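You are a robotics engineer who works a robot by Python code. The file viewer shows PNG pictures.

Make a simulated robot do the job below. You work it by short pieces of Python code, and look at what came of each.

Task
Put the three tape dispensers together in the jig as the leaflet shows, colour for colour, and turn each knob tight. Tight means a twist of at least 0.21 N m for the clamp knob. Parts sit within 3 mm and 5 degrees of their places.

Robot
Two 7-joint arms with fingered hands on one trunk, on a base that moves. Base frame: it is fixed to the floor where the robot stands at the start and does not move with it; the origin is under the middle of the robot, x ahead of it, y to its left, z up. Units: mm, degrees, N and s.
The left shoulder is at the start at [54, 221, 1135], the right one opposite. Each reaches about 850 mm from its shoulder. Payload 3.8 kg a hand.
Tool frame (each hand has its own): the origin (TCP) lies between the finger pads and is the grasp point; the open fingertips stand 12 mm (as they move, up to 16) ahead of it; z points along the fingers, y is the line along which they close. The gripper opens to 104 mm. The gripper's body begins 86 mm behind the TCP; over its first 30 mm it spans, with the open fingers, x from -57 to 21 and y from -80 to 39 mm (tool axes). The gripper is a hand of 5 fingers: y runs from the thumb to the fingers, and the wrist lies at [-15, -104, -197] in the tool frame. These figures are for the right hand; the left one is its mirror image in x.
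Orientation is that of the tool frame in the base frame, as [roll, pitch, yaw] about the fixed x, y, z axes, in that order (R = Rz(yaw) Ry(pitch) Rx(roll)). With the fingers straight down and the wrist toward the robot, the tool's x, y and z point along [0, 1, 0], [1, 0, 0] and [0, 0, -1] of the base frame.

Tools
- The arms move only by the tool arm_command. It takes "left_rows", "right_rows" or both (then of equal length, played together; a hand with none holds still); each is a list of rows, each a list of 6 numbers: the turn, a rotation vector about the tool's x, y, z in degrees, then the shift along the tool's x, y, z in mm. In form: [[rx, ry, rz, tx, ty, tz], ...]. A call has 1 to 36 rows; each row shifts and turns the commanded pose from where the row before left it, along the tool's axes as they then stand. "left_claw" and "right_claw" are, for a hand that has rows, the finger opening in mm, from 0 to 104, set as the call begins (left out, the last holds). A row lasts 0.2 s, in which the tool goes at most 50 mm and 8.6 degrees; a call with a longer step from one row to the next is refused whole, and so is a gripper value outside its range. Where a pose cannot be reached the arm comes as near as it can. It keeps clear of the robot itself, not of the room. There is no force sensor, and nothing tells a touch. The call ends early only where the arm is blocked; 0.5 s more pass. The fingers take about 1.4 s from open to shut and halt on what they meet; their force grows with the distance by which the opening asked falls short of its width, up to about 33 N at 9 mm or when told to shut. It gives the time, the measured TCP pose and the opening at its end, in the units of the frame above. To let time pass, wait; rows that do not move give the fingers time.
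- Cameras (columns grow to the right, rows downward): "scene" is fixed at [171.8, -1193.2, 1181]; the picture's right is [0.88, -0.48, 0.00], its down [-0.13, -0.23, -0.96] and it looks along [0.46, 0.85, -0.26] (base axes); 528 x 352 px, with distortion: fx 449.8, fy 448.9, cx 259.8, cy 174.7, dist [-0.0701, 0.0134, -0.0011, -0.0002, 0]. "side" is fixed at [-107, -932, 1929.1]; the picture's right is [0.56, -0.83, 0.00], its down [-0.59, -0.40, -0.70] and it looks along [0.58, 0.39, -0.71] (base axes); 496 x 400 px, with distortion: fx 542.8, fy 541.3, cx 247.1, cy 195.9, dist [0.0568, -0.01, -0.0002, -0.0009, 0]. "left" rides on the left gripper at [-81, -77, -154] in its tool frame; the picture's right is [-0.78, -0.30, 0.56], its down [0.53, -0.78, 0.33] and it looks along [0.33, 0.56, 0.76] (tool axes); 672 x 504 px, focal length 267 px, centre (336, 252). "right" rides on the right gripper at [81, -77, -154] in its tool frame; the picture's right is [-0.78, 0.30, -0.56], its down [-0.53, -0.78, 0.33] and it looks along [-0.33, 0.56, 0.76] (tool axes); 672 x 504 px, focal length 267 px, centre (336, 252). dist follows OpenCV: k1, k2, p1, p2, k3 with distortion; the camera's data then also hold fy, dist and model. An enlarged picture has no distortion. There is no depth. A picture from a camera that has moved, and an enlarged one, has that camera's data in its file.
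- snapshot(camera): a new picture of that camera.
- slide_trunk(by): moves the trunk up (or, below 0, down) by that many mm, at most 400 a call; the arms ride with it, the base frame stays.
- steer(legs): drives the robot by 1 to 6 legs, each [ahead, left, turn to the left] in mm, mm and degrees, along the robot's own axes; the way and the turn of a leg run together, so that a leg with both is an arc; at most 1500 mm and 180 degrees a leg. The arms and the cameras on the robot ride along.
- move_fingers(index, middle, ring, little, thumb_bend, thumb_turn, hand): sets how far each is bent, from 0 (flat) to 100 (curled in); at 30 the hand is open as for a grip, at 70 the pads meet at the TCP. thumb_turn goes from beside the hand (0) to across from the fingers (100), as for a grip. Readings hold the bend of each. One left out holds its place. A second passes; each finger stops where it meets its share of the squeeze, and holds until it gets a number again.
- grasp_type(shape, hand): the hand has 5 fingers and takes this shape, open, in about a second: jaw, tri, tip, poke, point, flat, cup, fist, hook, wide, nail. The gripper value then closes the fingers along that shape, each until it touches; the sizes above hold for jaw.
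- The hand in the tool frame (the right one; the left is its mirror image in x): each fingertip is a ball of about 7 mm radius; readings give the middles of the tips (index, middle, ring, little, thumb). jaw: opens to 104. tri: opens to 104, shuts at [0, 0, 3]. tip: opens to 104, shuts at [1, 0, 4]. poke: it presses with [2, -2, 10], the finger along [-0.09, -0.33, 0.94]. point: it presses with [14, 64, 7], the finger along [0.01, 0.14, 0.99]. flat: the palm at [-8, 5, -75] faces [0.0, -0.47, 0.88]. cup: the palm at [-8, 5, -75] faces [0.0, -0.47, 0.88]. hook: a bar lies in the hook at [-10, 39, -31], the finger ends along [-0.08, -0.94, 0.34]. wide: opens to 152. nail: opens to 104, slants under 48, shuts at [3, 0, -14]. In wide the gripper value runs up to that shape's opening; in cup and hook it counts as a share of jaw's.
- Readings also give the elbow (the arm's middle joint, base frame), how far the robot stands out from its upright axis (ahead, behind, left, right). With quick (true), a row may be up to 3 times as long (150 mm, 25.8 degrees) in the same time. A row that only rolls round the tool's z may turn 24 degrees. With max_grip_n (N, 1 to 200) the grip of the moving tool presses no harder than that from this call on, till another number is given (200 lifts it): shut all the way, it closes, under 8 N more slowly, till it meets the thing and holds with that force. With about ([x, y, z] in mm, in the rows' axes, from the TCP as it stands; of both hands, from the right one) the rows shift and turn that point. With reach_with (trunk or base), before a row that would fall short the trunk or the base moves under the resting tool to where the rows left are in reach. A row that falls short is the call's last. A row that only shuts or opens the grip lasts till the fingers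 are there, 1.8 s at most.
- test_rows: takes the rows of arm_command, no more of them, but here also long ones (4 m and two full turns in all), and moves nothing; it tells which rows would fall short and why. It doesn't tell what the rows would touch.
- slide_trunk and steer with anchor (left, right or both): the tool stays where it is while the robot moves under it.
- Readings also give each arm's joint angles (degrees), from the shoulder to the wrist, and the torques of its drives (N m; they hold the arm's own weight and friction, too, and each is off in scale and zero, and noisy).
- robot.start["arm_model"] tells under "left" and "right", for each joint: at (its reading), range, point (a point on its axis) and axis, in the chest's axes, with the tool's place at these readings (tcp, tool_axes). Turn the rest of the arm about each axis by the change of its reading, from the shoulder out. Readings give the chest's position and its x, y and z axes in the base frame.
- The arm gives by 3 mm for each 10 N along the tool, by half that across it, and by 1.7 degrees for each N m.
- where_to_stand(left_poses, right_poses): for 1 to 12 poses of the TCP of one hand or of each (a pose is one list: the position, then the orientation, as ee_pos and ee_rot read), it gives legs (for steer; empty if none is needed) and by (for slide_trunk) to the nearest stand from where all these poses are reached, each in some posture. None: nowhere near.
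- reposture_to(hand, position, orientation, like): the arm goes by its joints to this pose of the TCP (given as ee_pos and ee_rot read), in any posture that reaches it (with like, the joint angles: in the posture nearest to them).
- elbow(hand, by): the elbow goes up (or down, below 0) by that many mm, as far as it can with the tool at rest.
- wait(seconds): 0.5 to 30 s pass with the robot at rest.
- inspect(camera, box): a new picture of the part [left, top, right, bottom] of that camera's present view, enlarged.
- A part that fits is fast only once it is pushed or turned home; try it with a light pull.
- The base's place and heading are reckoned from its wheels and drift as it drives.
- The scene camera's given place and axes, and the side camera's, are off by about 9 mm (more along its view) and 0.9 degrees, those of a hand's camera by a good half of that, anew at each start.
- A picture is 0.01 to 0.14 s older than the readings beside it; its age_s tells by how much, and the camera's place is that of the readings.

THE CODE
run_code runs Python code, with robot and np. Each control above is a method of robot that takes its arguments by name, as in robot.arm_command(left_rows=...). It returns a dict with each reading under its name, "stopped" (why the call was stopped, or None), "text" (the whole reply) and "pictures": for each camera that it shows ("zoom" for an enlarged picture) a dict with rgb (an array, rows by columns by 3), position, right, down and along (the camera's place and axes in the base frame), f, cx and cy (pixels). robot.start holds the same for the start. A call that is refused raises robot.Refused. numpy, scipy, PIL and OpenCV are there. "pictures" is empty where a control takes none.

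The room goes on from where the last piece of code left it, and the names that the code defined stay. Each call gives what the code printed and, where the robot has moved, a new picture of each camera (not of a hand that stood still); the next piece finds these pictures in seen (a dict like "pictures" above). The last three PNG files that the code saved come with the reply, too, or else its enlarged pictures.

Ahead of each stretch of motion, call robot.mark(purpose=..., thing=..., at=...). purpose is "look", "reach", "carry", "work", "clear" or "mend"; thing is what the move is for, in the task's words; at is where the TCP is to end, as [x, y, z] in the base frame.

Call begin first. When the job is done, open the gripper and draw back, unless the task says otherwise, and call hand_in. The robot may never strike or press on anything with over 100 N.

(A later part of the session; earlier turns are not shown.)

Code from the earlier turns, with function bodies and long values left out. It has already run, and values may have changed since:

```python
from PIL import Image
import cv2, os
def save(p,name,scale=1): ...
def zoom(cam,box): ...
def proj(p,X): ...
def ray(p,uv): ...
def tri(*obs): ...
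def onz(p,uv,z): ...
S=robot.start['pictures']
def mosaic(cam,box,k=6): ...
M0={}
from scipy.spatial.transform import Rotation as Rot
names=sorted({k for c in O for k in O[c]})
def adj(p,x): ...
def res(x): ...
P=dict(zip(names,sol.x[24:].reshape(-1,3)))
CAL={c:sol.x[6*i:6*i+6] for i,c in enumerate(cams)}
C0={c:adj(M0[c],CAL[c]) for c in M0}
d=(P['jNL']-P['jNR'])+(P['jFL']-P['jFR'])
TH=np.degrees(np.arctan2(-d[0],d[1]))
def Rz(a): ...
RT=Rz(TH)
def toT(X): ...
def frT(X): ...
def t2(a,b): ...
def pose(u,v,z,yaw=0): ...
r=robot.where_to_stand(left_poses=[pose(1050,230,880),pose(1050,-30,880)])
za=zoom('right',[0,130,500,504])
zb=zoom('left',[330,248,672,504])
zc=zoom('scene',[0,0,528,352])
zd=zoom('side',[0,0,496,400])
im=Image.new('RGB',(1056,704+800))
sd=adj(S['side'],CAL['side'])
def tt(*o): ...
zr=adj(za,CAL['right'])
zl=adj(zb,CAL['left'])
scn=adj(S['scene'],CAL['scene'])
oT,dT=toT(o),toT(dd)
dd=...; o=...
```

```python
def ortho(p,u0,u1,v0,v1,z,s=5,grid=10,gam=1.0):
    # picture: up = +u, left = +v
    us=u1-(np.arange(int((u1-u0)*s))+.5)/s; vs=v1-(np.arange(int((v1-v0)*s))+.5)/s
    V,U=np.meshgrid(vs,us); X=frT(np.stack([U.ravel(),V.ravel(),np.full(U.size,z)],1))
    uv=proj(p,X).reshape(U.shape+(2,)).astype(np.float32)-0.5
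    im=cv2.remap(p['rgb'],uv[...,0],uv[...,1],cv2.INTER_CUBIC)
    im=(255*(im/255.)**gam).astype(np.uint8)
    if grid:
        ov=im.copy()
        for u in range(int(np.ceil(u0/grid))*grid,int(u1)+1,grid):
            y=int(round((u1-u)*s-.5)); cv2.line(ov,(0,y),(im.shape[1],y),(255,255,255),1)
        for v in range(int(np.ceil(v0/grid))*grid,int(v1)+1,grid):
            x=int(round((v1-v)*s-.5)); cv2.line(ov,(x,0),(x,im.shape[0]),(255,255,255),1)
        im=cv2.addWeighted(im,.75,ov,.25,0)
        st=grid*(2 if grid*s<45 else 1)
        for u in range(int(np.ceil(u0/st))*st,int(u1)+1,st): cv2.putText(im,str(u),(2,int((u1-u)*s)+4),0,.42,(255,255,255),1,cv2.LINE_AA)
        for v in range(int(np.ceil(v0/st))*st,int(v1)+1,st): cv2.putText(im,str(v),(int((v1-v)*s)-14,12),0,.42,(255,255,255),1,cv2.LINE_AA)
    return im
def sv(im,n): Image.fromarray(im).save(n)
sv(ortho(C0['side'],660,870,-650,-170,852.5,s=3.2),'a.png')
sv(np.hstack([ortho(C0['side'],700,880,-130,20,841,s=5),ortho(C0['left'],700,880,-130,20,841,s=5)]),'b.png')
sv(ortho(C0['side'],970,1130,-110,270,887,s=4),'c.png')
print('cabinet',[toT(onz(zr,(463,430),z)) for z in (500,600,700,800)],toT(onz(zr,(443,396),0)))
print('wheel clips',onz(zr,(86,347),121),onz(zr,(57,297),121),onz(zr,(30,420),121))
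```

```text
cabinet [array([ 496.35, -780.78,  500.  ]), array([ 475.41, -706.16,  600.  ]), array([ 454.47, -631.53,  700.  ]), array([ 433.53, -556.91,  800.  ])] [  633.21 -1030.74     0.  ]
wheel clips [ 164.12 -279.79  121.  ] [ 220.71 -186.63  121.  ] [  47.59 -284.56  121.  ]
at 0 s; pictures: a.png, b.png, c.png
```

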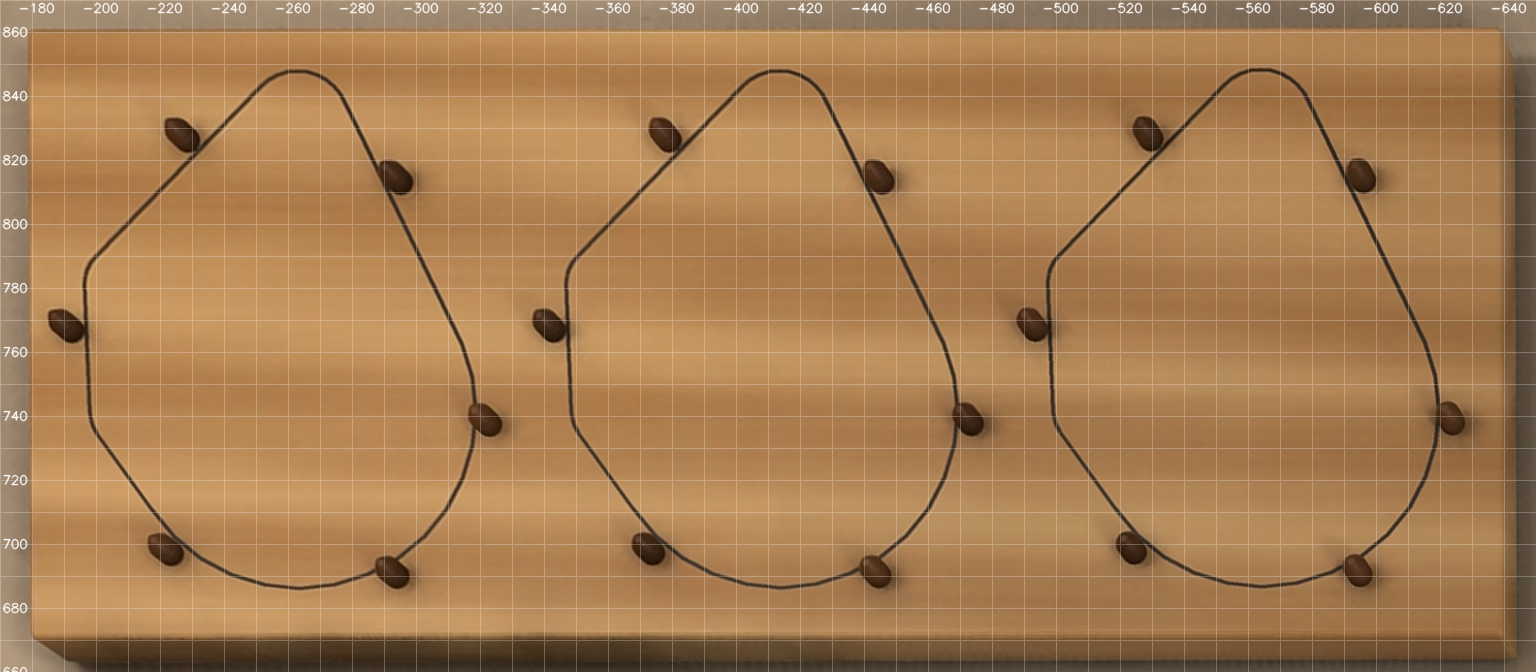

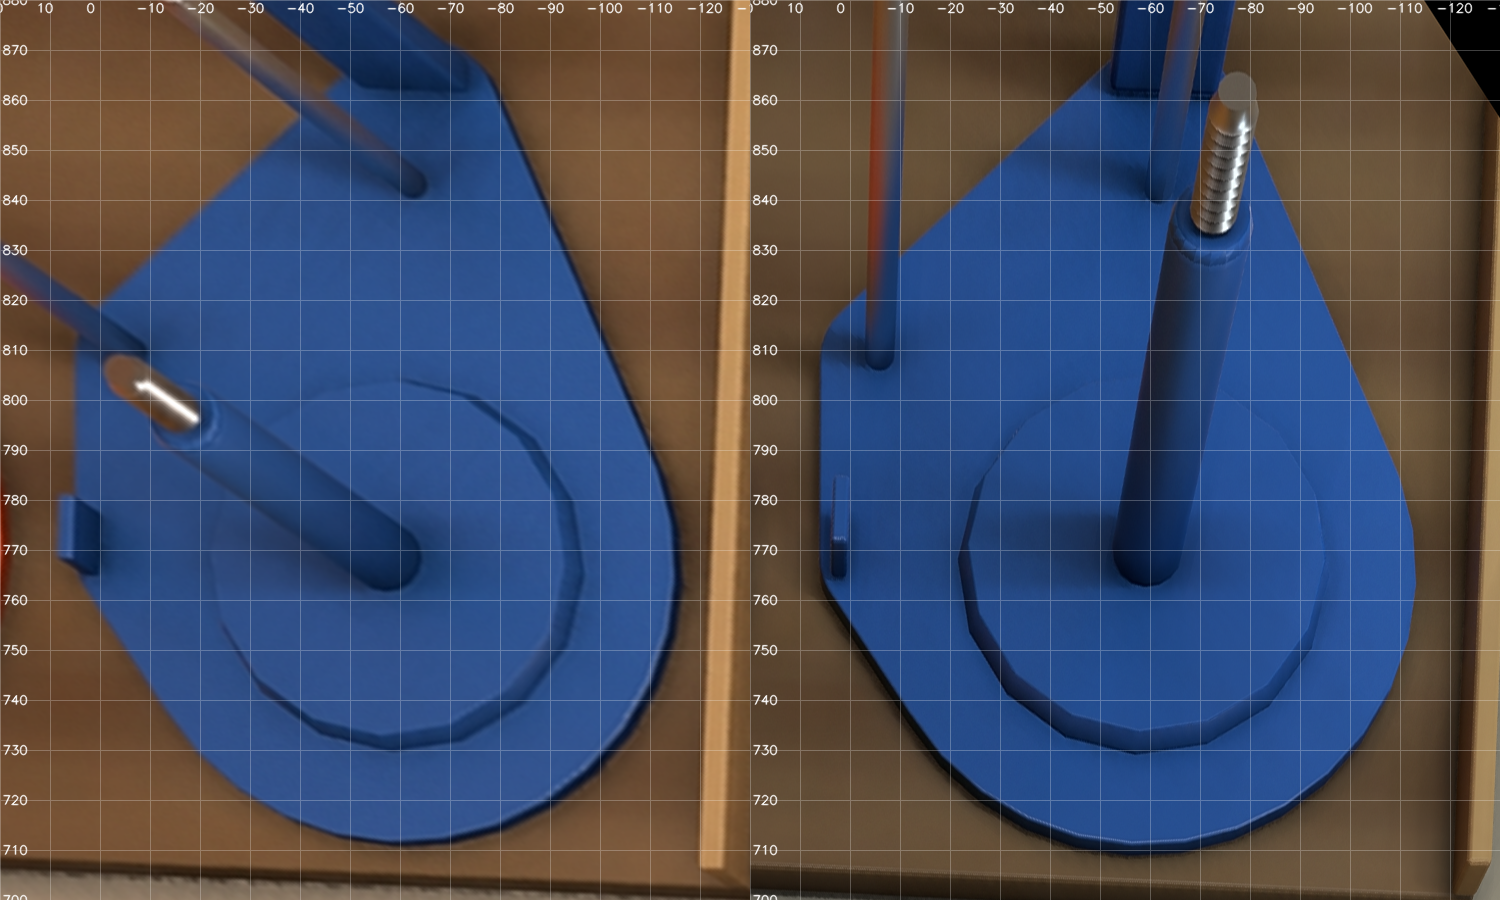

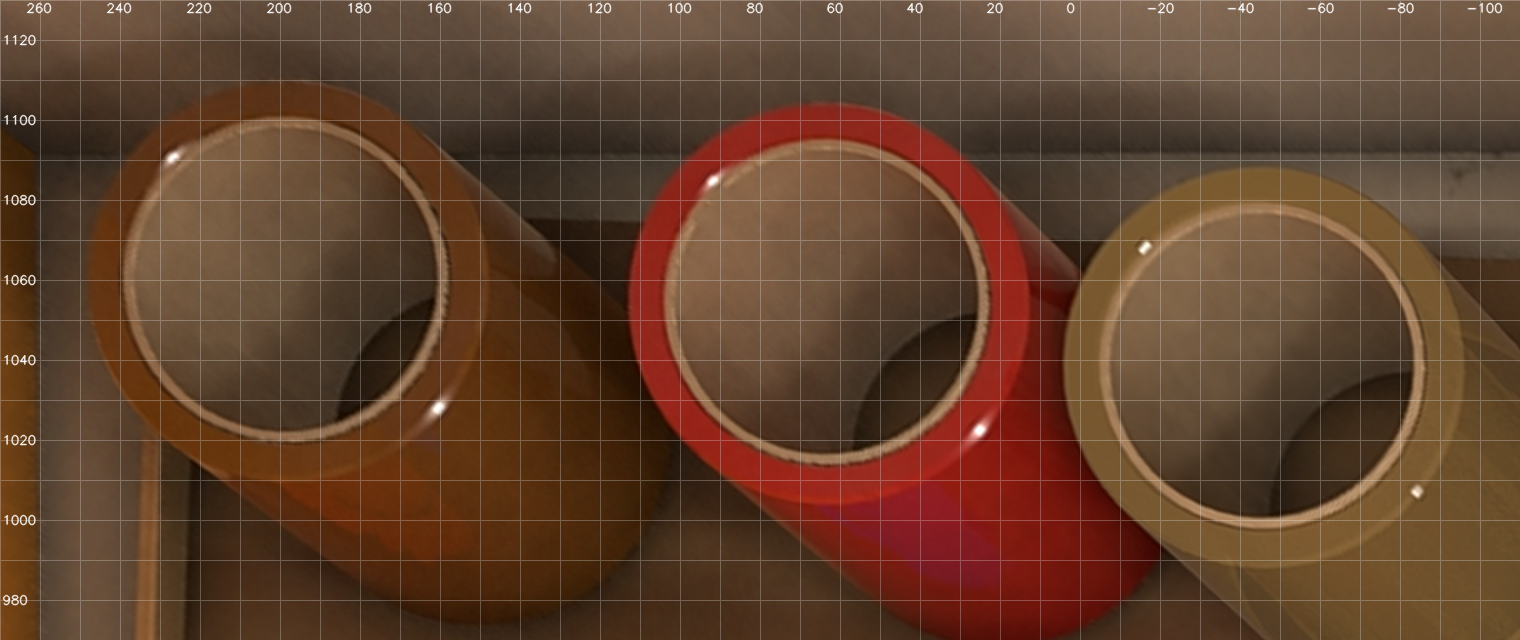

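```python
AM=robot.start['arm_model']; R_=robot.start
def rpy2R(e): return Rot.from_euler('xyz',e,degrees=True).as_matrix()
def fk_chest(hand,q):
    m=AM[hand]; R=np.eye(3); t=np.zeros(3); pts=[]
    for i in range(7):
        a=np.array(m['axis'][i]); a/=np.linalg.norm(a); p=np.array(m['point'][i])
        pts.append(R@p+t)
        Ri=Rot.from_rotvec(a*np.radians(q[i]-m['at'][i])).as_matrix()
        t=R@(p-Ri@p)+t; R=R@Ri
    return R@np.array(m['tcp'])+t, R@np.array(m['tool_axes']).T, np.array(pts)
def chest(r): return np.array(r['chest position']), np.array(r['chest axes']).T
cp,cR=chest(R_)
p,R,pts=fk_chest('left',R_['left_joint angles']); print(cp+cR@p,cp+pts@cR.T)
for q4 in (2,10,20,30,40,60,144):
    q=list(R_['left_joint angles']); q[3]=q4; _,_,pts=fk_chest('left',q); print(q4,np.linalg.norm(pts[5]-pts[1]))
# probe
p0=np.array(R_['left_ee_pos']);R0=rpy2R(R_['left_ee_rot'])
for x in (740,760,780,800,830,860,890,920):
    d=R0.T@(np.array([x,206,880])-p0)
    r=robot.test_rows(left_rows=[[0,0,0]+list(d)]); print(x,r['text'])
```

```text
[494.53 -36.77 980.  ] [[  53.16  152.   1134.59]
 [  53.16  221.1  1134.59]
 [ 106.3   201.95 1067.62]
 [ 247.26  141.05  929.47]
 [ 307.99   81.36  997.66]
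 [ 390.14  -22.17 1177.33]
 [ 423.17  -22.01 1133.33]]
2 621.0082122140121
10 622.8753749965816
20 620.9564394207877
30 614.3275350951607
40 603.0396344925072
60 566.8695563606503
144 250.2461332515121
740 every row is in reach
left fingertips at the last pose, as now bent (base frame): [[797.0, 200.0, 878.0], [798.0, 217.0, 877.0], [799.0, 234.0, 881.0], [796.0, 249.0, 900.0], [680.0, 206.0, 879.0]]
760 every row is in reach
left fingertips at the last pose, as now bent (base frame): [[817.0, 200.0, 878.0], [818.0, 217.0, 877.0], [819.0, 234.0, 881.0], [816.0, 249.0, 900.0], [700.0, 206.0, 879.0]]
780 every row is in reach
left fingertips at the last pose, as now bent (base frame): [[837.0, 200.0, 878.0], [838.0, 217.0, 877.0], [839.0, 234.0, 881.0], [836.0, 249.0, 900.0], [720.0, 206.0, 879.0]]
800 left hand would fall short: row 1 (row 1: the arm is stretched; short by 27.0 mm and 0.0 degrees; the last pose is in reach with the trunk moved by -50.0 mm; with reach_with the robot looks for a place from which the rows are in reach)
left fingertips at the last pose, as now bent (base frame): [[857.0, 200.0, 878.0], [858.0, 217.0, 877.0], [859.0, 234.0, 881.0], [856.0, 249.0, 900.0], [740.0, 206.0, 879.0]]
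830 left hand would fall short: row 1 (row 1: the arm is stretched; short by 65.0 mm and 0.0 degrees; the last pose is in reach with the trunk moved by -150.0 mm; with reach_with the robot looks for a place from which the rows are in reach)
left fingertips at the last pose, as now bent (base frame): [[887.0, 200.0, 878.0], [888.0, 217.0, 877.0], [889.0, 234.0, 881.0], [886.0, 249.0, 900.0], [770.0, 206.0, 879.0]]
860 left hand would fall short: row 1 (row 1: the arm is stretched; short by 101.0 mm and 0.0 degrees; no clear posture reaches the last pose from here; it does with the base 100.0 mm ahead and 0.0 to the left and the trunk moved by -150.0; with reach_with the robot looks for a place from which the rows are in reach)
left fingertips at the last pose, as now bent (base frame): [[917.0, 200.0, 878.0], [918.0, 217.0, 877.0], [919.0, 234.0, 881.0], [916.0, 249.0, 900.0], [800.0, 206.0, 879.0]]
890 left hand would fall short: row 1 (row 1: the arm is stretched; short by 136.0 mm and 0.0 degrees; no clear posture reaches the last pose from here; it does with the base 100.0 mm ahead and 0.0 to the left and the trunk moved by -150.0; with reach_with the robot looks for a place from which the rows are in reach)
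left fingertips at the last pose, as now bent (base frame): [[947.0, 201.0, 878.0], [948.0, 218.0, 877.0], [949.0, 235.0, 881.0], [946.0, 250.0, 900.0], [830.0, 207.0, 879.0]]
920 left hand would fall short: row 1 (row 1: the arm is stretched; short by 168.0 mm and 0.0 degrees; no clear posture reaches the last pose from here; it does with the base 200.0 mm ahead and 0.0 to the left; with reach_with the robot looks for a place from which the rows are in reach)
left fingertips at the last pose, as now bent (base frame): [[977.0, 201.0, 878.0], [978.0, 218.0, 877.0], [979.0, 235.0, 881.0], [976.0, 250.0, 900.0], [860.0, 207.0, 879.0]]
at 0 s; pictures: scene, side
```

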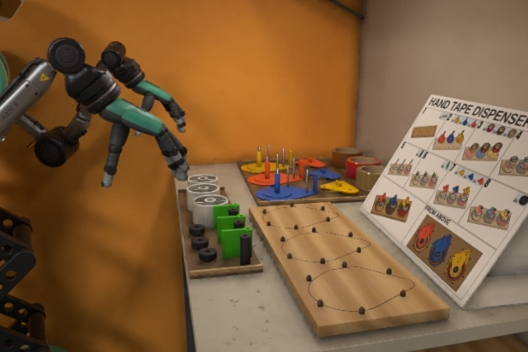

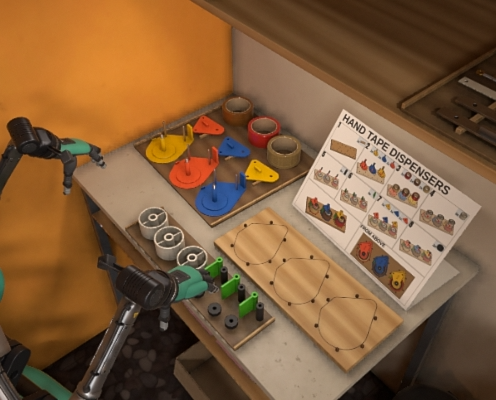

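```python
a=ortho(C0['right'],535,645,-345,-165,889.5,s=7,gam=.7); sv(a,'a.png')
b1=ortho(C0['left'],535,630,-85,10,885.2,s=8); b2=ortho(C0['right'],525,575,-365,-255,853.8,s=7,gam=.5)
im=np.zeros((760,760+770,3),np.uint8); im[:,:760]=b1; im[:350,760:]=b2; b3=ortho(C0['side'],525,580,-420,-310,853.8,s=7,gam=.5); im[360:745,760:]=b3; sv(im,'b.png')
sv(ortho(C0['side'],880,990,-120,280,849,s=3.9),'c.png')
```

```text
at 0 s; pictures: a.png, b.png, c.png
```

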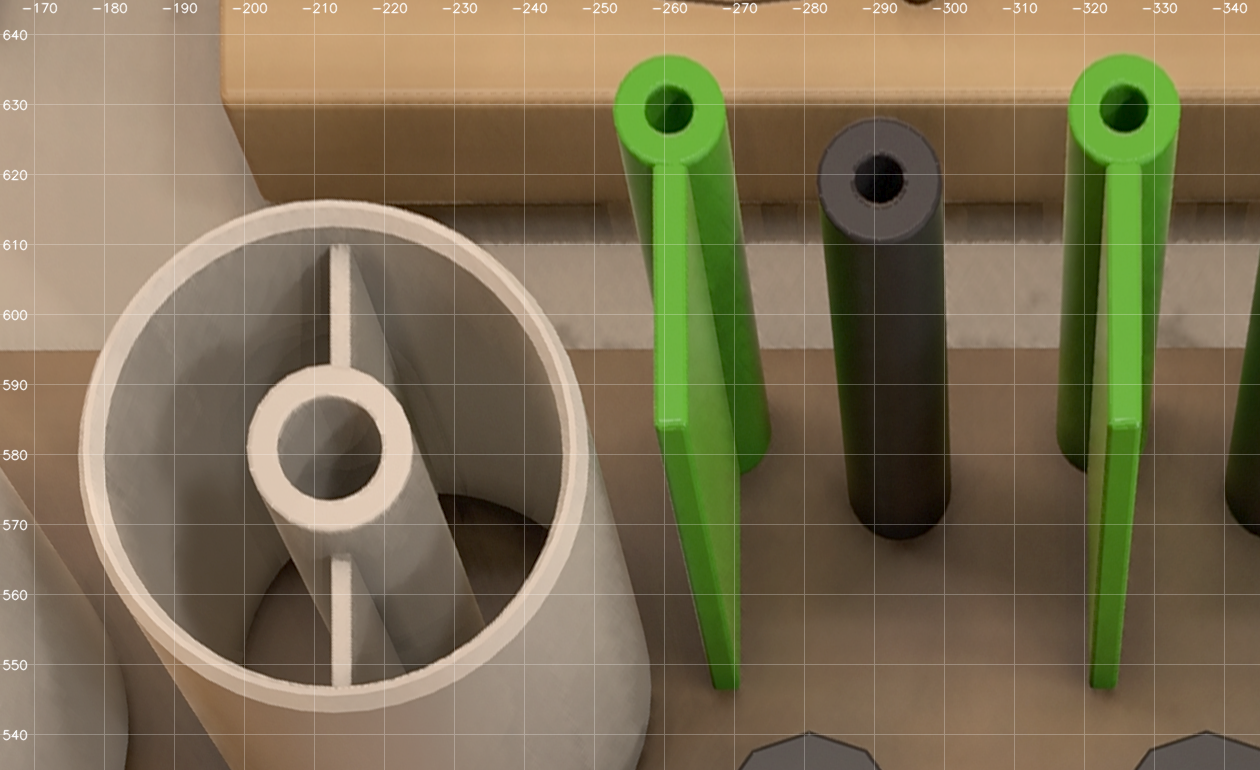

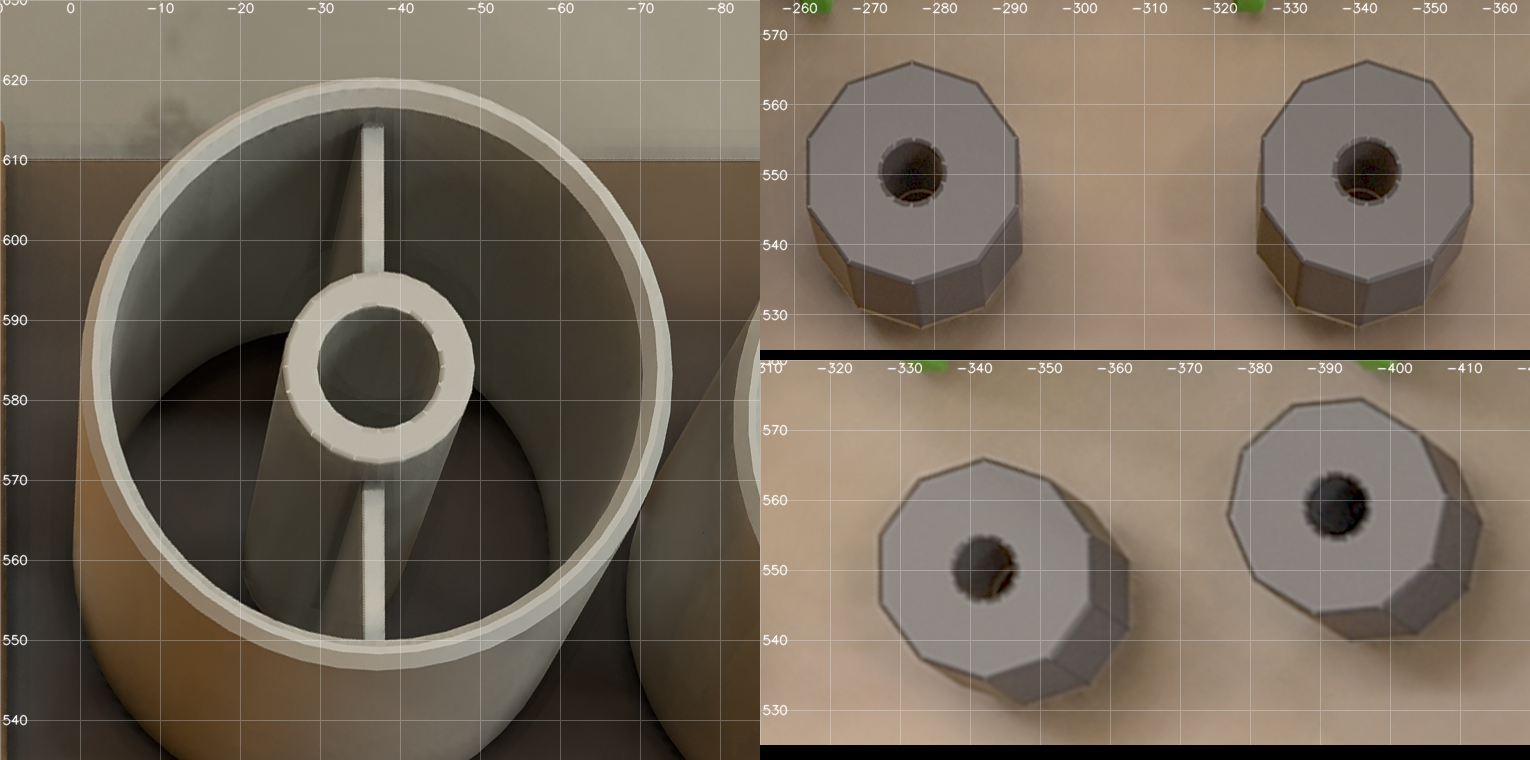

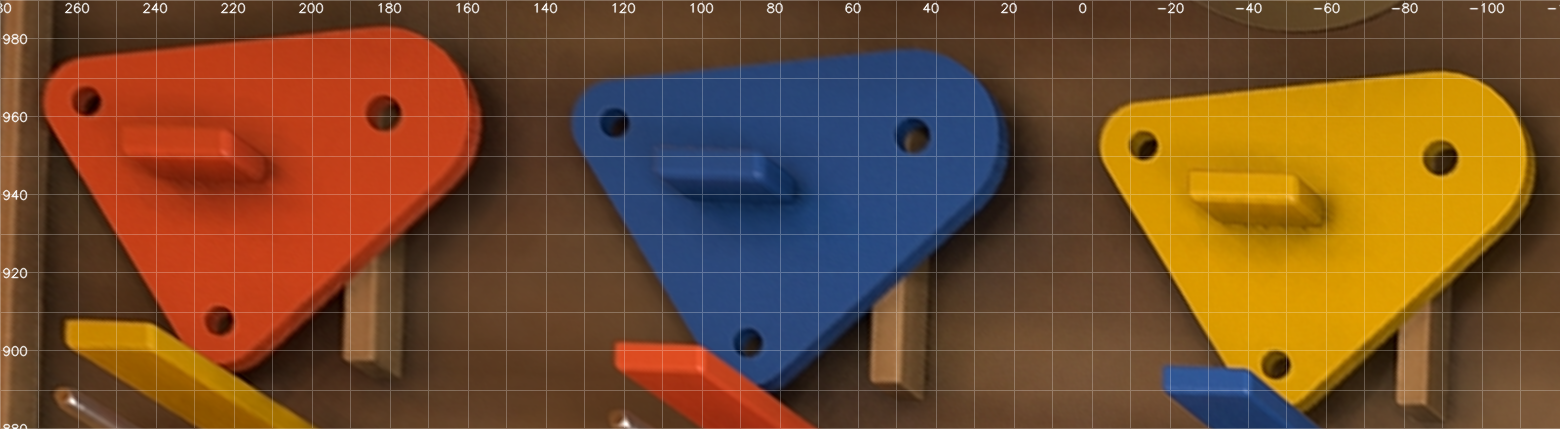

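```python
src=r'''
import numpy as np, cv2
from scipy.optimize import least_squares
from scipy.spatial.transform import Rotation as Rot
from scipy.spatial import ConvexHull
from scipy.ndimage import gaussian_filter1d
D=dict(plate=3.,post_r=7.,post_h=54.,stud_r=3.9,stud_h=69.,pin_r=2.5,pin_h=62.,ax=75.6,ay=0.,bx=39.4,by=54.7,cx0=95.,cx1=101.,cy=11.,cyo=0.,ch=54.,fr=55.,
 roll_R=50.,roll_r=38.,roll_m=40.5,roll_h=49.,hub_R=37.,hub_ri=33.4,hub_T=11.9,hub_t=7.7,hub_h=47.,rol_R=8.9,rol_r=3.6,rol_h=51.5,fl_R=7.9,fl_r=3.5,fl_h=51.5,fl_L=45.,fl_t=2.4,
 kn_R=16.,kn_r=4.4,kn_h=16.,kn_b=5.,cv_t=3.,cv_h=3.7,cv_H=4.5,cv_r=11.,cv_R=22.,fin0=25.,fin1=53.,finy=11.,finw=3.5,finh=14.,peg_r=4.,peg_h=7.,jx=94.5,jy=229.)
def Rp(p): return Rot.from_rotvec(np.radians([p[4],p[5],0])).as_matrix()@Rot.from_rotvec([0,0,np.radians(p[3])]).as_matrix()
def circ(c,r,z,n=24,a0=0,a1=360):
    a=np.radians(a0+(a1-a0)*(np.arange(n)+.5)/n)
    return np.c_[c[0]+r*np.cos(a),c[1]+r*np.sin(a),np.full(n,z)],np.c_[-np.sin(a),np.cos(a),np.zeros(n)]
def seg(a,b,n=8):
    a=np.array(a,float);b=np.array(b,float);t=(np.arange(n)+.5)/n
    return a+np.outer(t,b-a),np.tile((b-a)/np.linalg.norm(b-a),(n,1))
def sil(c,r,z0,z1,cam,n=8):
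    d=cam[:2]-np.array(c); L=np.linalg.norm(d); a=np.arctan2(d[1],d[0]); b=np.arccos(min(r/L,1))
    o=[seg([c[0]+r*np.cos(a+s*b),c[1]+r*np.sin(a+s*b),z0],[c[0]+r*np.cos(a+s*b),c[1]+r*np.sin(a+s*b),z1],n) for s in(1,-1)]
    return np.vstack([o[0][0],o[1][0]]),np.vstack([o[0][1],o[1][1]])
def box(x0,x1,y0,y1,z0,z1,n=4,nv=6,bottom=False):
    c=[(x0,y0),(x1,y0),(x1,y1),(x0,y1)];F=[]
    for i in range(4):
        F.append(seg(c[i]+(z1,),c[(i+1)%4]+(z1,),n))
        if nv: F.append(seg(c[i]+(z0,),c[i]+(z1,),nv))
        if bottom: F.append(seg(c[i]+(z0,),c[(i+1)%4]+(z0,),n))
    return F
def hull(cs):
    F=[];n=len(cs);A=[]
    for i in range(n):
        (a,ra),(b,rb)=cs[i],cs[(i+1)%n]; d=np.array(b)-np.array(a); L=np.linalg.norm(d)
        A.append(np.arctan2(d[1],d[0])-np.arccos((ra-rb)/L))
    return A
def hullF(cs,z,ns,na):
    A=hull(cs);F=[];n=len(cs)
    for i in range(n):
        (a,ra),(b,rb)=cs[i],cs[(i+1)%n]; e=np.array([np.cos(A[i]),np.sin(A[i])])
        F.append(seg(list(a+ra*e)+[z],list(b+rb*e)+[z],ns))
        a0=np.degrees(A[i-1]); a1=a0+(np.degrees(A[i])-a0)%360
        if na[i]: F.append(circ(a,ra,z,na[i],a0,a1))
    return F
def framecs(D): return [((0,0),D['fr']),((D.get('tx',91.5),D.get('ty',0)),D.get('tr',15.)),((D['bx'],D['by']),D.get('br',11.5)),((D.get('qx',0.),D.get('qy',56.)),D.get('qr',8.))]
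def covercs(D): return [((0,0),D['cv_R']),((D['ax'],D['ay']),D['cv_r']),((D['bx'],D['by']),D['cv_r'])]
def feats(kind,D,cam):
    o=(0,0);a=(D['ax'],D['ay']);b=(D['bx'],D['by'])
    if kind=='frame':
        F=[sil(o,D['post_r'],10,D['post_h']-2,cam,10),sil(o,D['stud_r'],D['post_h']+2,D['stud_h']-2,cam,4),circ(o,D['stud_r']-.6,D['stud_h'],6)]
        for c in(a,b): F+=[sil(c,D['pin_r'],6,D['pin_h']-1.5,cam,12),circ(c,D['pin_r']-.5,D['pin_h'],6)]
        F+=box(D['cx0'],D['cx1'],D['cyo']-D['cy'],D['cyo']+D['cy'],5,D['ch'],3,6)
        F+=hullF(framecs(D),D['plate'],8,[24,4,2,0])
    elif kind=='roll': F=[circ(o,D['roll_R'],D['roll_h'],40),circ(o,D['roll_r'],D['roll_h'],40),circ(o,D['roll_m'],D['roll_h'],40),circ(o,D['roll_R'],0,40),sil(o,D['roll_R'],2,D['roll_h']-2,cam)]
    elif kind=='hub':
        F=[circ(o,D['hub_R'],D['hub_h']-1.2,36),circ(o,D['hub_ri'],D['hub_h'],36),circ(o,D['hub_T'],D['hub_h'],20),circ(o,D['hub_t'],D['hub_h'],16),circ(o,D['hub_R'],1.,36),sil(o,D['hub_R'],3,D['hub_h']-3,cam)]
        for s in(1,-1):
            for t in(1,-1): F.append(seg([s*13,t*1.4,D['hub_h']-D.get('rib',3.)],[s*32,t*1.4,D['hub_h']-D.get('rib',3.)],4))
    elif kind=='roller': F=[circ(o,D['rol_R'],D['rol_h'],16),circ(o,D['rol_r'],D['rol_h'],10),circ(o,D['rol_R'],0.3,20),sil(o,D['rol_R'],1,D['rol_h']-1,cam,14)]
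    elif kind=='flap':
        F=[circ(o,D['fl_R'],D['fl_h'],14,-155,155),circ(o,D['fl_r'],D['fl_h'],10),circ(o,D['fl_R'],0.3,14,-155,155),sil(o,D['fl_R'],1,D['fl_h']-1,cam,14)]
        for s in(1,-1):
            F+=[seg([-9,s*D['fl_t'],z],[-D['fl_L']+1,s*D['fl_t'],z],8) for z in(D['fl_h'],0.3)]+[seg([-D['fl_L'],s*D['fl_t'],1],[-D['fl_L'],s*D['fl_t'],D['fl_h']-1],8)]
    elif kind=='knob':
        v=[[D['kn_R']*np.cos(t),D['kn_R']*np.sin(t)] for t in np.radians(np.arange(11)*36)]
        F=[circ(o,D['kn_r'],D['kn_h'],12)]
        for i in range(10): F+=[seg(v[i]+[D['kn_h']],v[i+1]+[D['kn_h']],3),seg(v[i]+[D['kn_b']],v[i+1]+[D['kn_b']],3),seg(v[i]+[D['kn_b']],v[i]+[D['kn_h']],2)]
    elif kind=='cover':
        z=D['cv_t'];F=[circ(o,D['cv_H'],z,14),circ(a,D['cv_h'],z,12),circ(b,D['cv_h'],z,12)]+hullF(covercs(D),z,10,[12,6,6])+hullF(covercs(D),0,10,[12,6,6])
        F+=box(D['fin0'],D['fin1'],D['finy']-D['finw'],D['finy']+D['finw'],z,D['finh'],3,0)
    elif kind=='peg': F=[sil(o,D['peg_r'],1,D['peg_h'],cam,3),circ(o,D['peg_r'],0,10)]
    elif kind=='jig': F=box(-D['jx'],D['jx'],-D['jy'],D['jy'],-18,0,30,0)
    elif kind=='ball':
        d=cam/np.linalg.norm(cam); e1=np.cross(d,[0.1,0.2,1]); e1/=np.linalg.norm(e1); e2=np.cross(d,e1); t=np.radians(np.arange(24)*15)[:,None]
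        F=[(7*(np.cos(t)*e1+np.sin(t)*e2),-np.sin(t)*e1+np.cos(t)*e2)]
    return np.vstack([f[0] for f in F]),np.vstack([f[1] for f in F])
def solids(kind,D):
    o=(0,0);a=(D['ax'],D['ay']);b=(D['bx'],D['by'])
    if kind=='frame': return [('t',o,D['post_r'],0,0,D['post_h']),('t',o,D['stud_r'],0,0,D['stud_h']),('t',a,D['pin_r'],0,0,D['pin_h']),('t',b,D['pin_r'],0,0,D['pin_h']),('b',D['cx0'],D['cx1'],-D['cy'],D['cy'],0,D['ch']),('t',o,D['fr'],0,0,3)]
    if kind=='roll': return [('t',o,D['roll_R'],D['roll_r'],0,D['roll_h'])]
    if kind=='hub': return [('t',o,D['hub_R'],D['hub_ri'],0,D['hub_h']-1.2),('t',o,D['hub_T'],D['hub_t'],0,D['hub_h']),('b',13,34,-1.4,1.4,0,D['hub_h']-3),('b',-34,-13,-1.4,1.4,0,D['hub_h']-3)]
    if kind=='roller': return [('t',o,D['rol_R'],D['rol_r'],0,D['rol_h'])]
    if kind=='flap': return [('t',o,D['fl_R'],D['fl_r'],0,D['fl_h']),('b',-D['fl_L'],-6,-D['fl_t'],D['fl_t'],0,D['fl_h'])]
    if kind=='knob': return [('t',o,D['kn_R']*.96,D['kn_r'],D['kn_b'],D['kn_h'])]
    if kind=='cover': return [('p',np.vstack([f[0][:,:2] for f in hullF(covercs(D),0,2,[8,5,5])]),0,D['cv_t'],[(o,D['cv_H']),(a,D['cv_h']),(b,D['cv_h'])]),('b',D['fin0'],D['fin1'],D['finy']-D['finw'],D['finy']+D['finw'],0,D['finh'])]
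    if kind=='peg': return [('t',o,D['peg_r'],0,0,D['peg_h']+2)]
    if kind=='jig': return [('b',-D['jx'],D['jx'],-D['jy'],D['jy'],-18,0)]
    return []
def hits(s,X,cam,e=0.35):
    d=cam-X; d=d/np.linalg.norm(d,axis=1)[:,None]; d=np.where(np.abs(d)<1e-9,1e-9,d)
    def slab(i,a,b):
        t0=(a+e-X[:,i])/d[:,i]; t1=(b-e-X[:,i])/d[:,i]; return np.minimum(t0,t1),np.maximum(t0,t1)
    def cyl(c,r):
        p=X[:,:2]-np.array(c); A=(d[:,:2]**2).sum(1); B=(p*d[:,:2]).sum(1); C=(p**2).sum(1)-r*r; q=B*B-A*C; sq=np.sqrt(np.maximum(q,0))
        return np.where(q>0,(-B-sq)/A,1e9),np.where(q>0,(-B+sq)/A,-1e9)
    if s[0]=='t':
        a,b=slab(2,s[4],s[5]); c0,c1=cyl(s[1],s[2]-e); a=np.maximum(np.maximum(a,c0),0); b=np.minimum(b,c1); h=b>a
        if s[3]>0: i0,i1=cyl(s[1],s[3]+e); h&=~((i0<=a)&(i1>=b))
        return h
    if s[0]=='b':
        L=[slab(i,s[1+2*i],s[2+2*i]) for i in range(3)]
        return np.min([l[1] for l in L],0)>np.maximum(np.max([l[0] for l in L],0),0)
    if s[0]=='p':
        a,b=slab(2,s[2],s[3]); a=np.maximum(a,0)
        for q in ConvexHull(s[1]).equations:
            den=d[:,:2]@q[:2]; t=-(X[:,:2]@q[:2]+q[2]+e)/np.where(np.abs(den)<1e-9,1e-9,den); a=np.where(den<0,np.maximum(a,t),a); b=np.where(den>=0,np.minimum(b,t),b)
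        h=b>a
        for c,r in s[4]: i0,i1=cyl(c,r+e); h&=~((i0<=a)&(i1>=b))
        return h
def caphit(A,B,r,X,cam):
    d=cam-X; L=np.linalg.norm(d,axis=1); d=d/L[:,None]; h=np.zeros(len(X),bool)
    for t in np.linspace(0,1,max(2,int(np.linalg.norm(B-A)/r*2)+1)):
        c=A+(B-A)*t-X; s=np.clip((c*d).sum(1),0,L); h|=np.linalg.norm(c-d*s[:,None],axis=1)<r
    return h
def camR(p): return np.stack([p['right'],p['down'],p['along']],1)
def adj(p,x):
    q=dict(p); U,_,Vt=np.linalg.svd(camR(p)); Rm=U@Vt
    q['position']=p['position']+Rm@x[3:6]
    q['right'],q['down'],q['along']=(Rm@Rot.from_rotvec(np.radians(x[:3])).as_matrix()).T
    return q
def pj(p,X):
    Y=(np.atleast_2d(X)-p['position'])@camR(p); z=np.maximum(Y[:,2],1)
    return np.c_[p['cx']+p['f']*Y[:,0]/z,p['cy']+p['f']*Y[:,1]/z]
def wfeats(ob,D,p):
    if ob['kind']=='edgelets': return ob['X'],ob['T']
    R=Rp(ob['p']); X,T=feats(ob['kind'],D,(p['position']-ob['p'][:3])@R); return X@R.T+ob['p'][:3],T@R.T
def visible(X,p,W,D,m=4):
    uv=pj(p,X); h,w=p['rgb'].shape[:2]
    ok=(uv[:,0]>m)&(uv[:,0]<w-m)&(uv[:,1]>m)&(uv[:,1]<h-m)&((X-p['position'])@p['along']>20)
    if not ok.any(): return ok
    for ob in W.values():
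        if ob['kind'] in('edgelets','ball'): continue
        R=Rp(ob['p']); Xl=(X-ob['p'][:3])@R; cl=(p['position']-ob['p'][:3])@R
        for s in solids(ob['kind'],D): ok&=~hits(s,Xl,cl)
    for A,B,r in p.get('caps',[]): ok&=~caphit(A,B,r,X,p['position'])
    return ok
def prep(p):
    if 'g' not in p: p['g']=cv2.GaussianBlur((255*(p['rgb']/255.)**0.6).astype(np.float32),(0,0),0.7)
    return p['g']
def search(p,X,T,w,pol=None):
    uv=pj(p,X); t=pj(p,X+0.2*T)-uv; t/=np.linalg.norm(t,axis=1)[:,None]+1e-12; n=np.c_[-t[:,1],t[:,0]]
    s=np.arange(-w-3,w+3.01,.5); k=np.arange(-2,3)
    G=(uv[:,None,None]+s[None,:,None,None]*n[:,None,None]+k[None,None,:,None]*t[:,None,None]-.5).astype(np.float32)
    I=cv2.remap(prep(p),G[...,0].reshape(len(X),-1),G[...,1].reshape(len(X),-1),cv2.INTER_LINEAR).reshape(len(X),len(s),5,3).mean(2)
    dI=gaussian_filter1d(I,1.2,axis=1,order=1)*2
    g=np.linalg.norm(dI,axis=2) if pol is None else np.maximum(dI.sum(2)/1.73*pol[:,None],0)
    pk=np.zeros_like(g,bool); pk[:,1:-1]=(g[:,1:-1]>=g[:,:-2])&(g[:,1:-1]>g[:,2:]); pk&=np.abs(s)<=w
    sc=np.where(pk&(g>2.0),np.sqrt(g)*np.exp(-.5*(s/(.6*w))**2),0); j=np.clip(sc.argmax(1),1,len(s)-2); i=np.arange(len(X))
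    a,b,c=g[i,j-1],g[i,j],g[i,j+1]; off=s[j]+.5*np.clip(.5*(a-c)/(a-2*b+c-1e-9),-1,1)
    return uv+off[:,None]*n,n,np.where(sc[i,j]>0,np.clip(b/10,0,1),0)
def fit(V,W,use,free={},fcam={},fdim={},sched=(2.,1.2,.8,.6),D=D,extra=None,quiet=False,sig=.25):
    """V views, W objects, use: names measured; free: name->6 prior sigmas (0 fixed); fcam: view index->6 sigmas; search widths in mm"""
    idx=[];s0=[]
    for n,s in free.items():
        for i in range(6):
            if s[i]: idx.append(('o',n,i)); s0.append(s[i])
    for n,s in fcam.items():
        for i in range(6):
            if s[i]: idx.append(('c',n,i)); s0.append(s[i])
    for n,s in fdim.items(): idx.append(('d',n,0)); s0.append(s)
    s0=np.array(s0,float); x=np.zeros(len(idx))
    for p in V: prep(p)
    def build(x):
        W2=dict(W);D2=dict(D);cx={n:np.zeros(6) for n in fcam}
        for n in free: W2[n]=dict(W[n],p=np.array(W[n]['p'],float))
        for (t,n,i),v in zip(idx,x):
            if t=='o': W2[n]['p'][i]+=v
            elif t=='c': cx[n][i]=v
            else: D2[n]=D[n]+v
        return [adj(p,cx[i]) if i in cx else p for i,p in enumerate(V)],W2,D2
    for wmm in sched:
        V2,W2,D2=build(x); M=[]
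        for vi,p in enumerate(V2):
            for n in use:
                X,T=wfeats(W2[n],D2,p); ok=visible(X,p,W2,D2)
                if 'mask' in W2[n]: ok&=W2[n]['mask'](X,vi)
                if ok.sum()<2: continue
                k=p['f']/np.mean((X[ok]-p['position'])@p['along'])
                q,nn,wt=search(p,X[ok],T[ok],max(2.,round(wmm*k)),W2[n]['pol'][ok] if 'pol' in W2[n] else None)
                M.append((vi,n,ok,q,nn,wt,k))
        cs=max(sig,wmm/4)
        def one(m,V2,W2,D2):
            vi,n,ok,q,nn,wt,k=m; X,_=wfeats(W2[n],D2,V2[vi]); return ((pj(V2[vi],X[ok])-q)*nn).sum(1)/k
        for it in range(4):
            B=build(x); r0=[one(m,*B) for m in M]; J=[np.zeros((len(r),len(x))) for r in r0]
            for j,(t,n,i) in enumerate(idx):
                y=x.copy(); y[j]+=1e-3; B2=build(y)
                for a,m in enumerate(M):
                    if t=='d' or (t=='o' and m[1]==n) or (t=='c' and m[0]==n): J[a][:,j]=(one(m,*B2)-r0[a])/1e-3
            r=np.concatenate(r0); Jm=np.vstack(J); wt=np.concatenate([m[5] for m in M]); dx=np.zeros(len(x))
            Je=np.zeros((0,len(x)));re=np.zeros(0)
            if extra:
                re=extra(*B); Je=np.stack([(extra(*build(x+1e-3*np.eye(len(x))[j]))-re)/1e-3 for j in range(len(x))],1)
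            for kk in range(8):
                ww=wt/(1+((r+Jm@dx)/cs)**2)/(2*sig)**2
                Hs=Jm.T@(Jm*ww[:,None])+np.diag(1/s0**2)+Je.T@Je; dx=-np.linalg.solve(Hs,Jm.T@(ww*r)+x/s0**2+Je.T@re)
            x=x+dx
            if len(x)==0 or np.abs(dx).max()<0.3: break
    V2,W2,D2=build(x); sd=np.sqrt(np.diag(np.linalg.inv(Hs)))
    if not quiet:
        for vi in range(len(V)):
            rr=[(one(m,V2,W2,D2),m[5]) for m in M if m[0]==vi]
            if rr:
                r=np.concatenate([a for a,b in rr]); w=np.concatenate([b for a,b in rr]); print(' view',vi,V[vi].get('cam'),'n',len(r),'inl %.2f'%np.mean((np.abs(r)<.35)&(w>0)),'med %.2f'%np.median(np.abs(r[w>0])) if (w>0).any() else '')
        for n in free: print(' ',n,np.round(W2[n]['p'],2),'sd',np.round([sd[j] for j,k in enumerate(idx) if k[:2]==('o',n)],2))
        for n in fcam: print('  cam',n,np.round([x[j] for j,k in enumerate(idx) if k[:2]==('c',n)],2),'sd',np.round([sd[j] for j,k in enumerate(idx) if k[:2]==('c',n)],2))
        if fdim: print('  ',{n:round(float(D2[n]),2) for n in fdim})
    return V2,W2,D2
def overlay(p,W,use,c=None,half=None,size=700,D=D,gam=.7,pts=[]):
    im=p['rgb']; o=np.zeros(2); s=size/max(im.shape[:2])
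    if c is not None:
        uv=pj(p,np.array(c,float))[0]; h=half*p['f']/((np.array(c)-p['position'])@p['along']); o=uv-h; s=size/(2*h); sh=(size,size)
    else: sh=(int(im.shape[1]*s),int(im.shape[0]*s))
    if s<.7: im=cv2.GaussianBlur(im,(0,0),.4/s)
    im=cv2.warpAffine(im,np.array([[s,0,-o[0]*s+.5*s-.5],[0,s,-o[1]*s+.5*s-.5]]),sh,flags=cv2.INTER_CUBIC); im=(255*(im/255.)**gam).astype(np.uint8)
    for n in use:
        X,T=wfeats(W[n],D,p); ok=visible(X,p,W,D)
        for q in (pj(p,X[ok])-o)*s-.5: cv2.circle(im,tuple(int(v) for v in np.round(q*16)),20,(0,255,255),-1,cv2.LINE_AA,4)
    for X in pts:
        q=(pj(p,np.array(X,float))[0]-o)*s-.5; cv2.drawMarker(im,tuple(int(round(v)) for v in q),(255,0,255),cv2.MARKER_CROSS,14,1)
    return im
'''
open('vis.py','w').write(src); exec(src)
def camT(p):
    q=dict(p)
    for k in('position','right','down','along'): q[k]=toT(p[k])
    return q
V0=[camT(C0[c]) for c in('side','scene','right','left')]
PT={n:toT(P[n]) for n in P}
def ob(kind,u,v,z,yaw=0): return dict(kind=kind,p=np.array([u,v,z,yaw,0,0],float))
W={}
for c in 'RBY':
    W['f'+c]=ob('frame',*PT['s'+c][:2],838,-2.6); W['c'+c]=ob('cover',*PT['c'+c+'c'][:2],846.5,87.5)
W['cR']['p'][:2]=(961,181.5); W['cB']['p'][:2]=(955,46);W['cY']['p'][:2]=(949,-89.5)
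W['tBrown']=ob('roll',1060,198.5,838);W['tRed']=ob('roll',1054,62.5,838);W['tTan']=ob('roll',1038,-45.5,838)
for i in '123':
    W['h'+i]=ob('hub',*PT['hub'+i][:2],838);W['r'+i]=ob('roller',*PT['r'+i][:2],838);W['g'+i]=ob('flap',*PT['g'+i][:2],838);W['k'+i]=ob('knob',*PT['k'+i][:2],838,12 if i=='3' else 0)
W['jig']=ob('jig',765.7,-409,852.5)
pegs=[(827,-227.5),(767.5,-191.5),(697.5,-222.5),(690,-293.5),(738,-322.5),(813.5,-294.5)]
for i in range(3):
    for j,(u,v) in enumerate(pegs): W['p%d%d'%(i,j)]=ob('peg',u,v-150.7*i,852.5)
sv(overlay(V0[0],W,list(W),size=1600),'a.png'); sv(overlay(V0[1],W,list(W),size=1600),'b.png'); sv(overlay(V0[3],W,list(W),size=1500),'c.png')
```

```text
at 0 s; pictures: a.png, b.png, c.png
```

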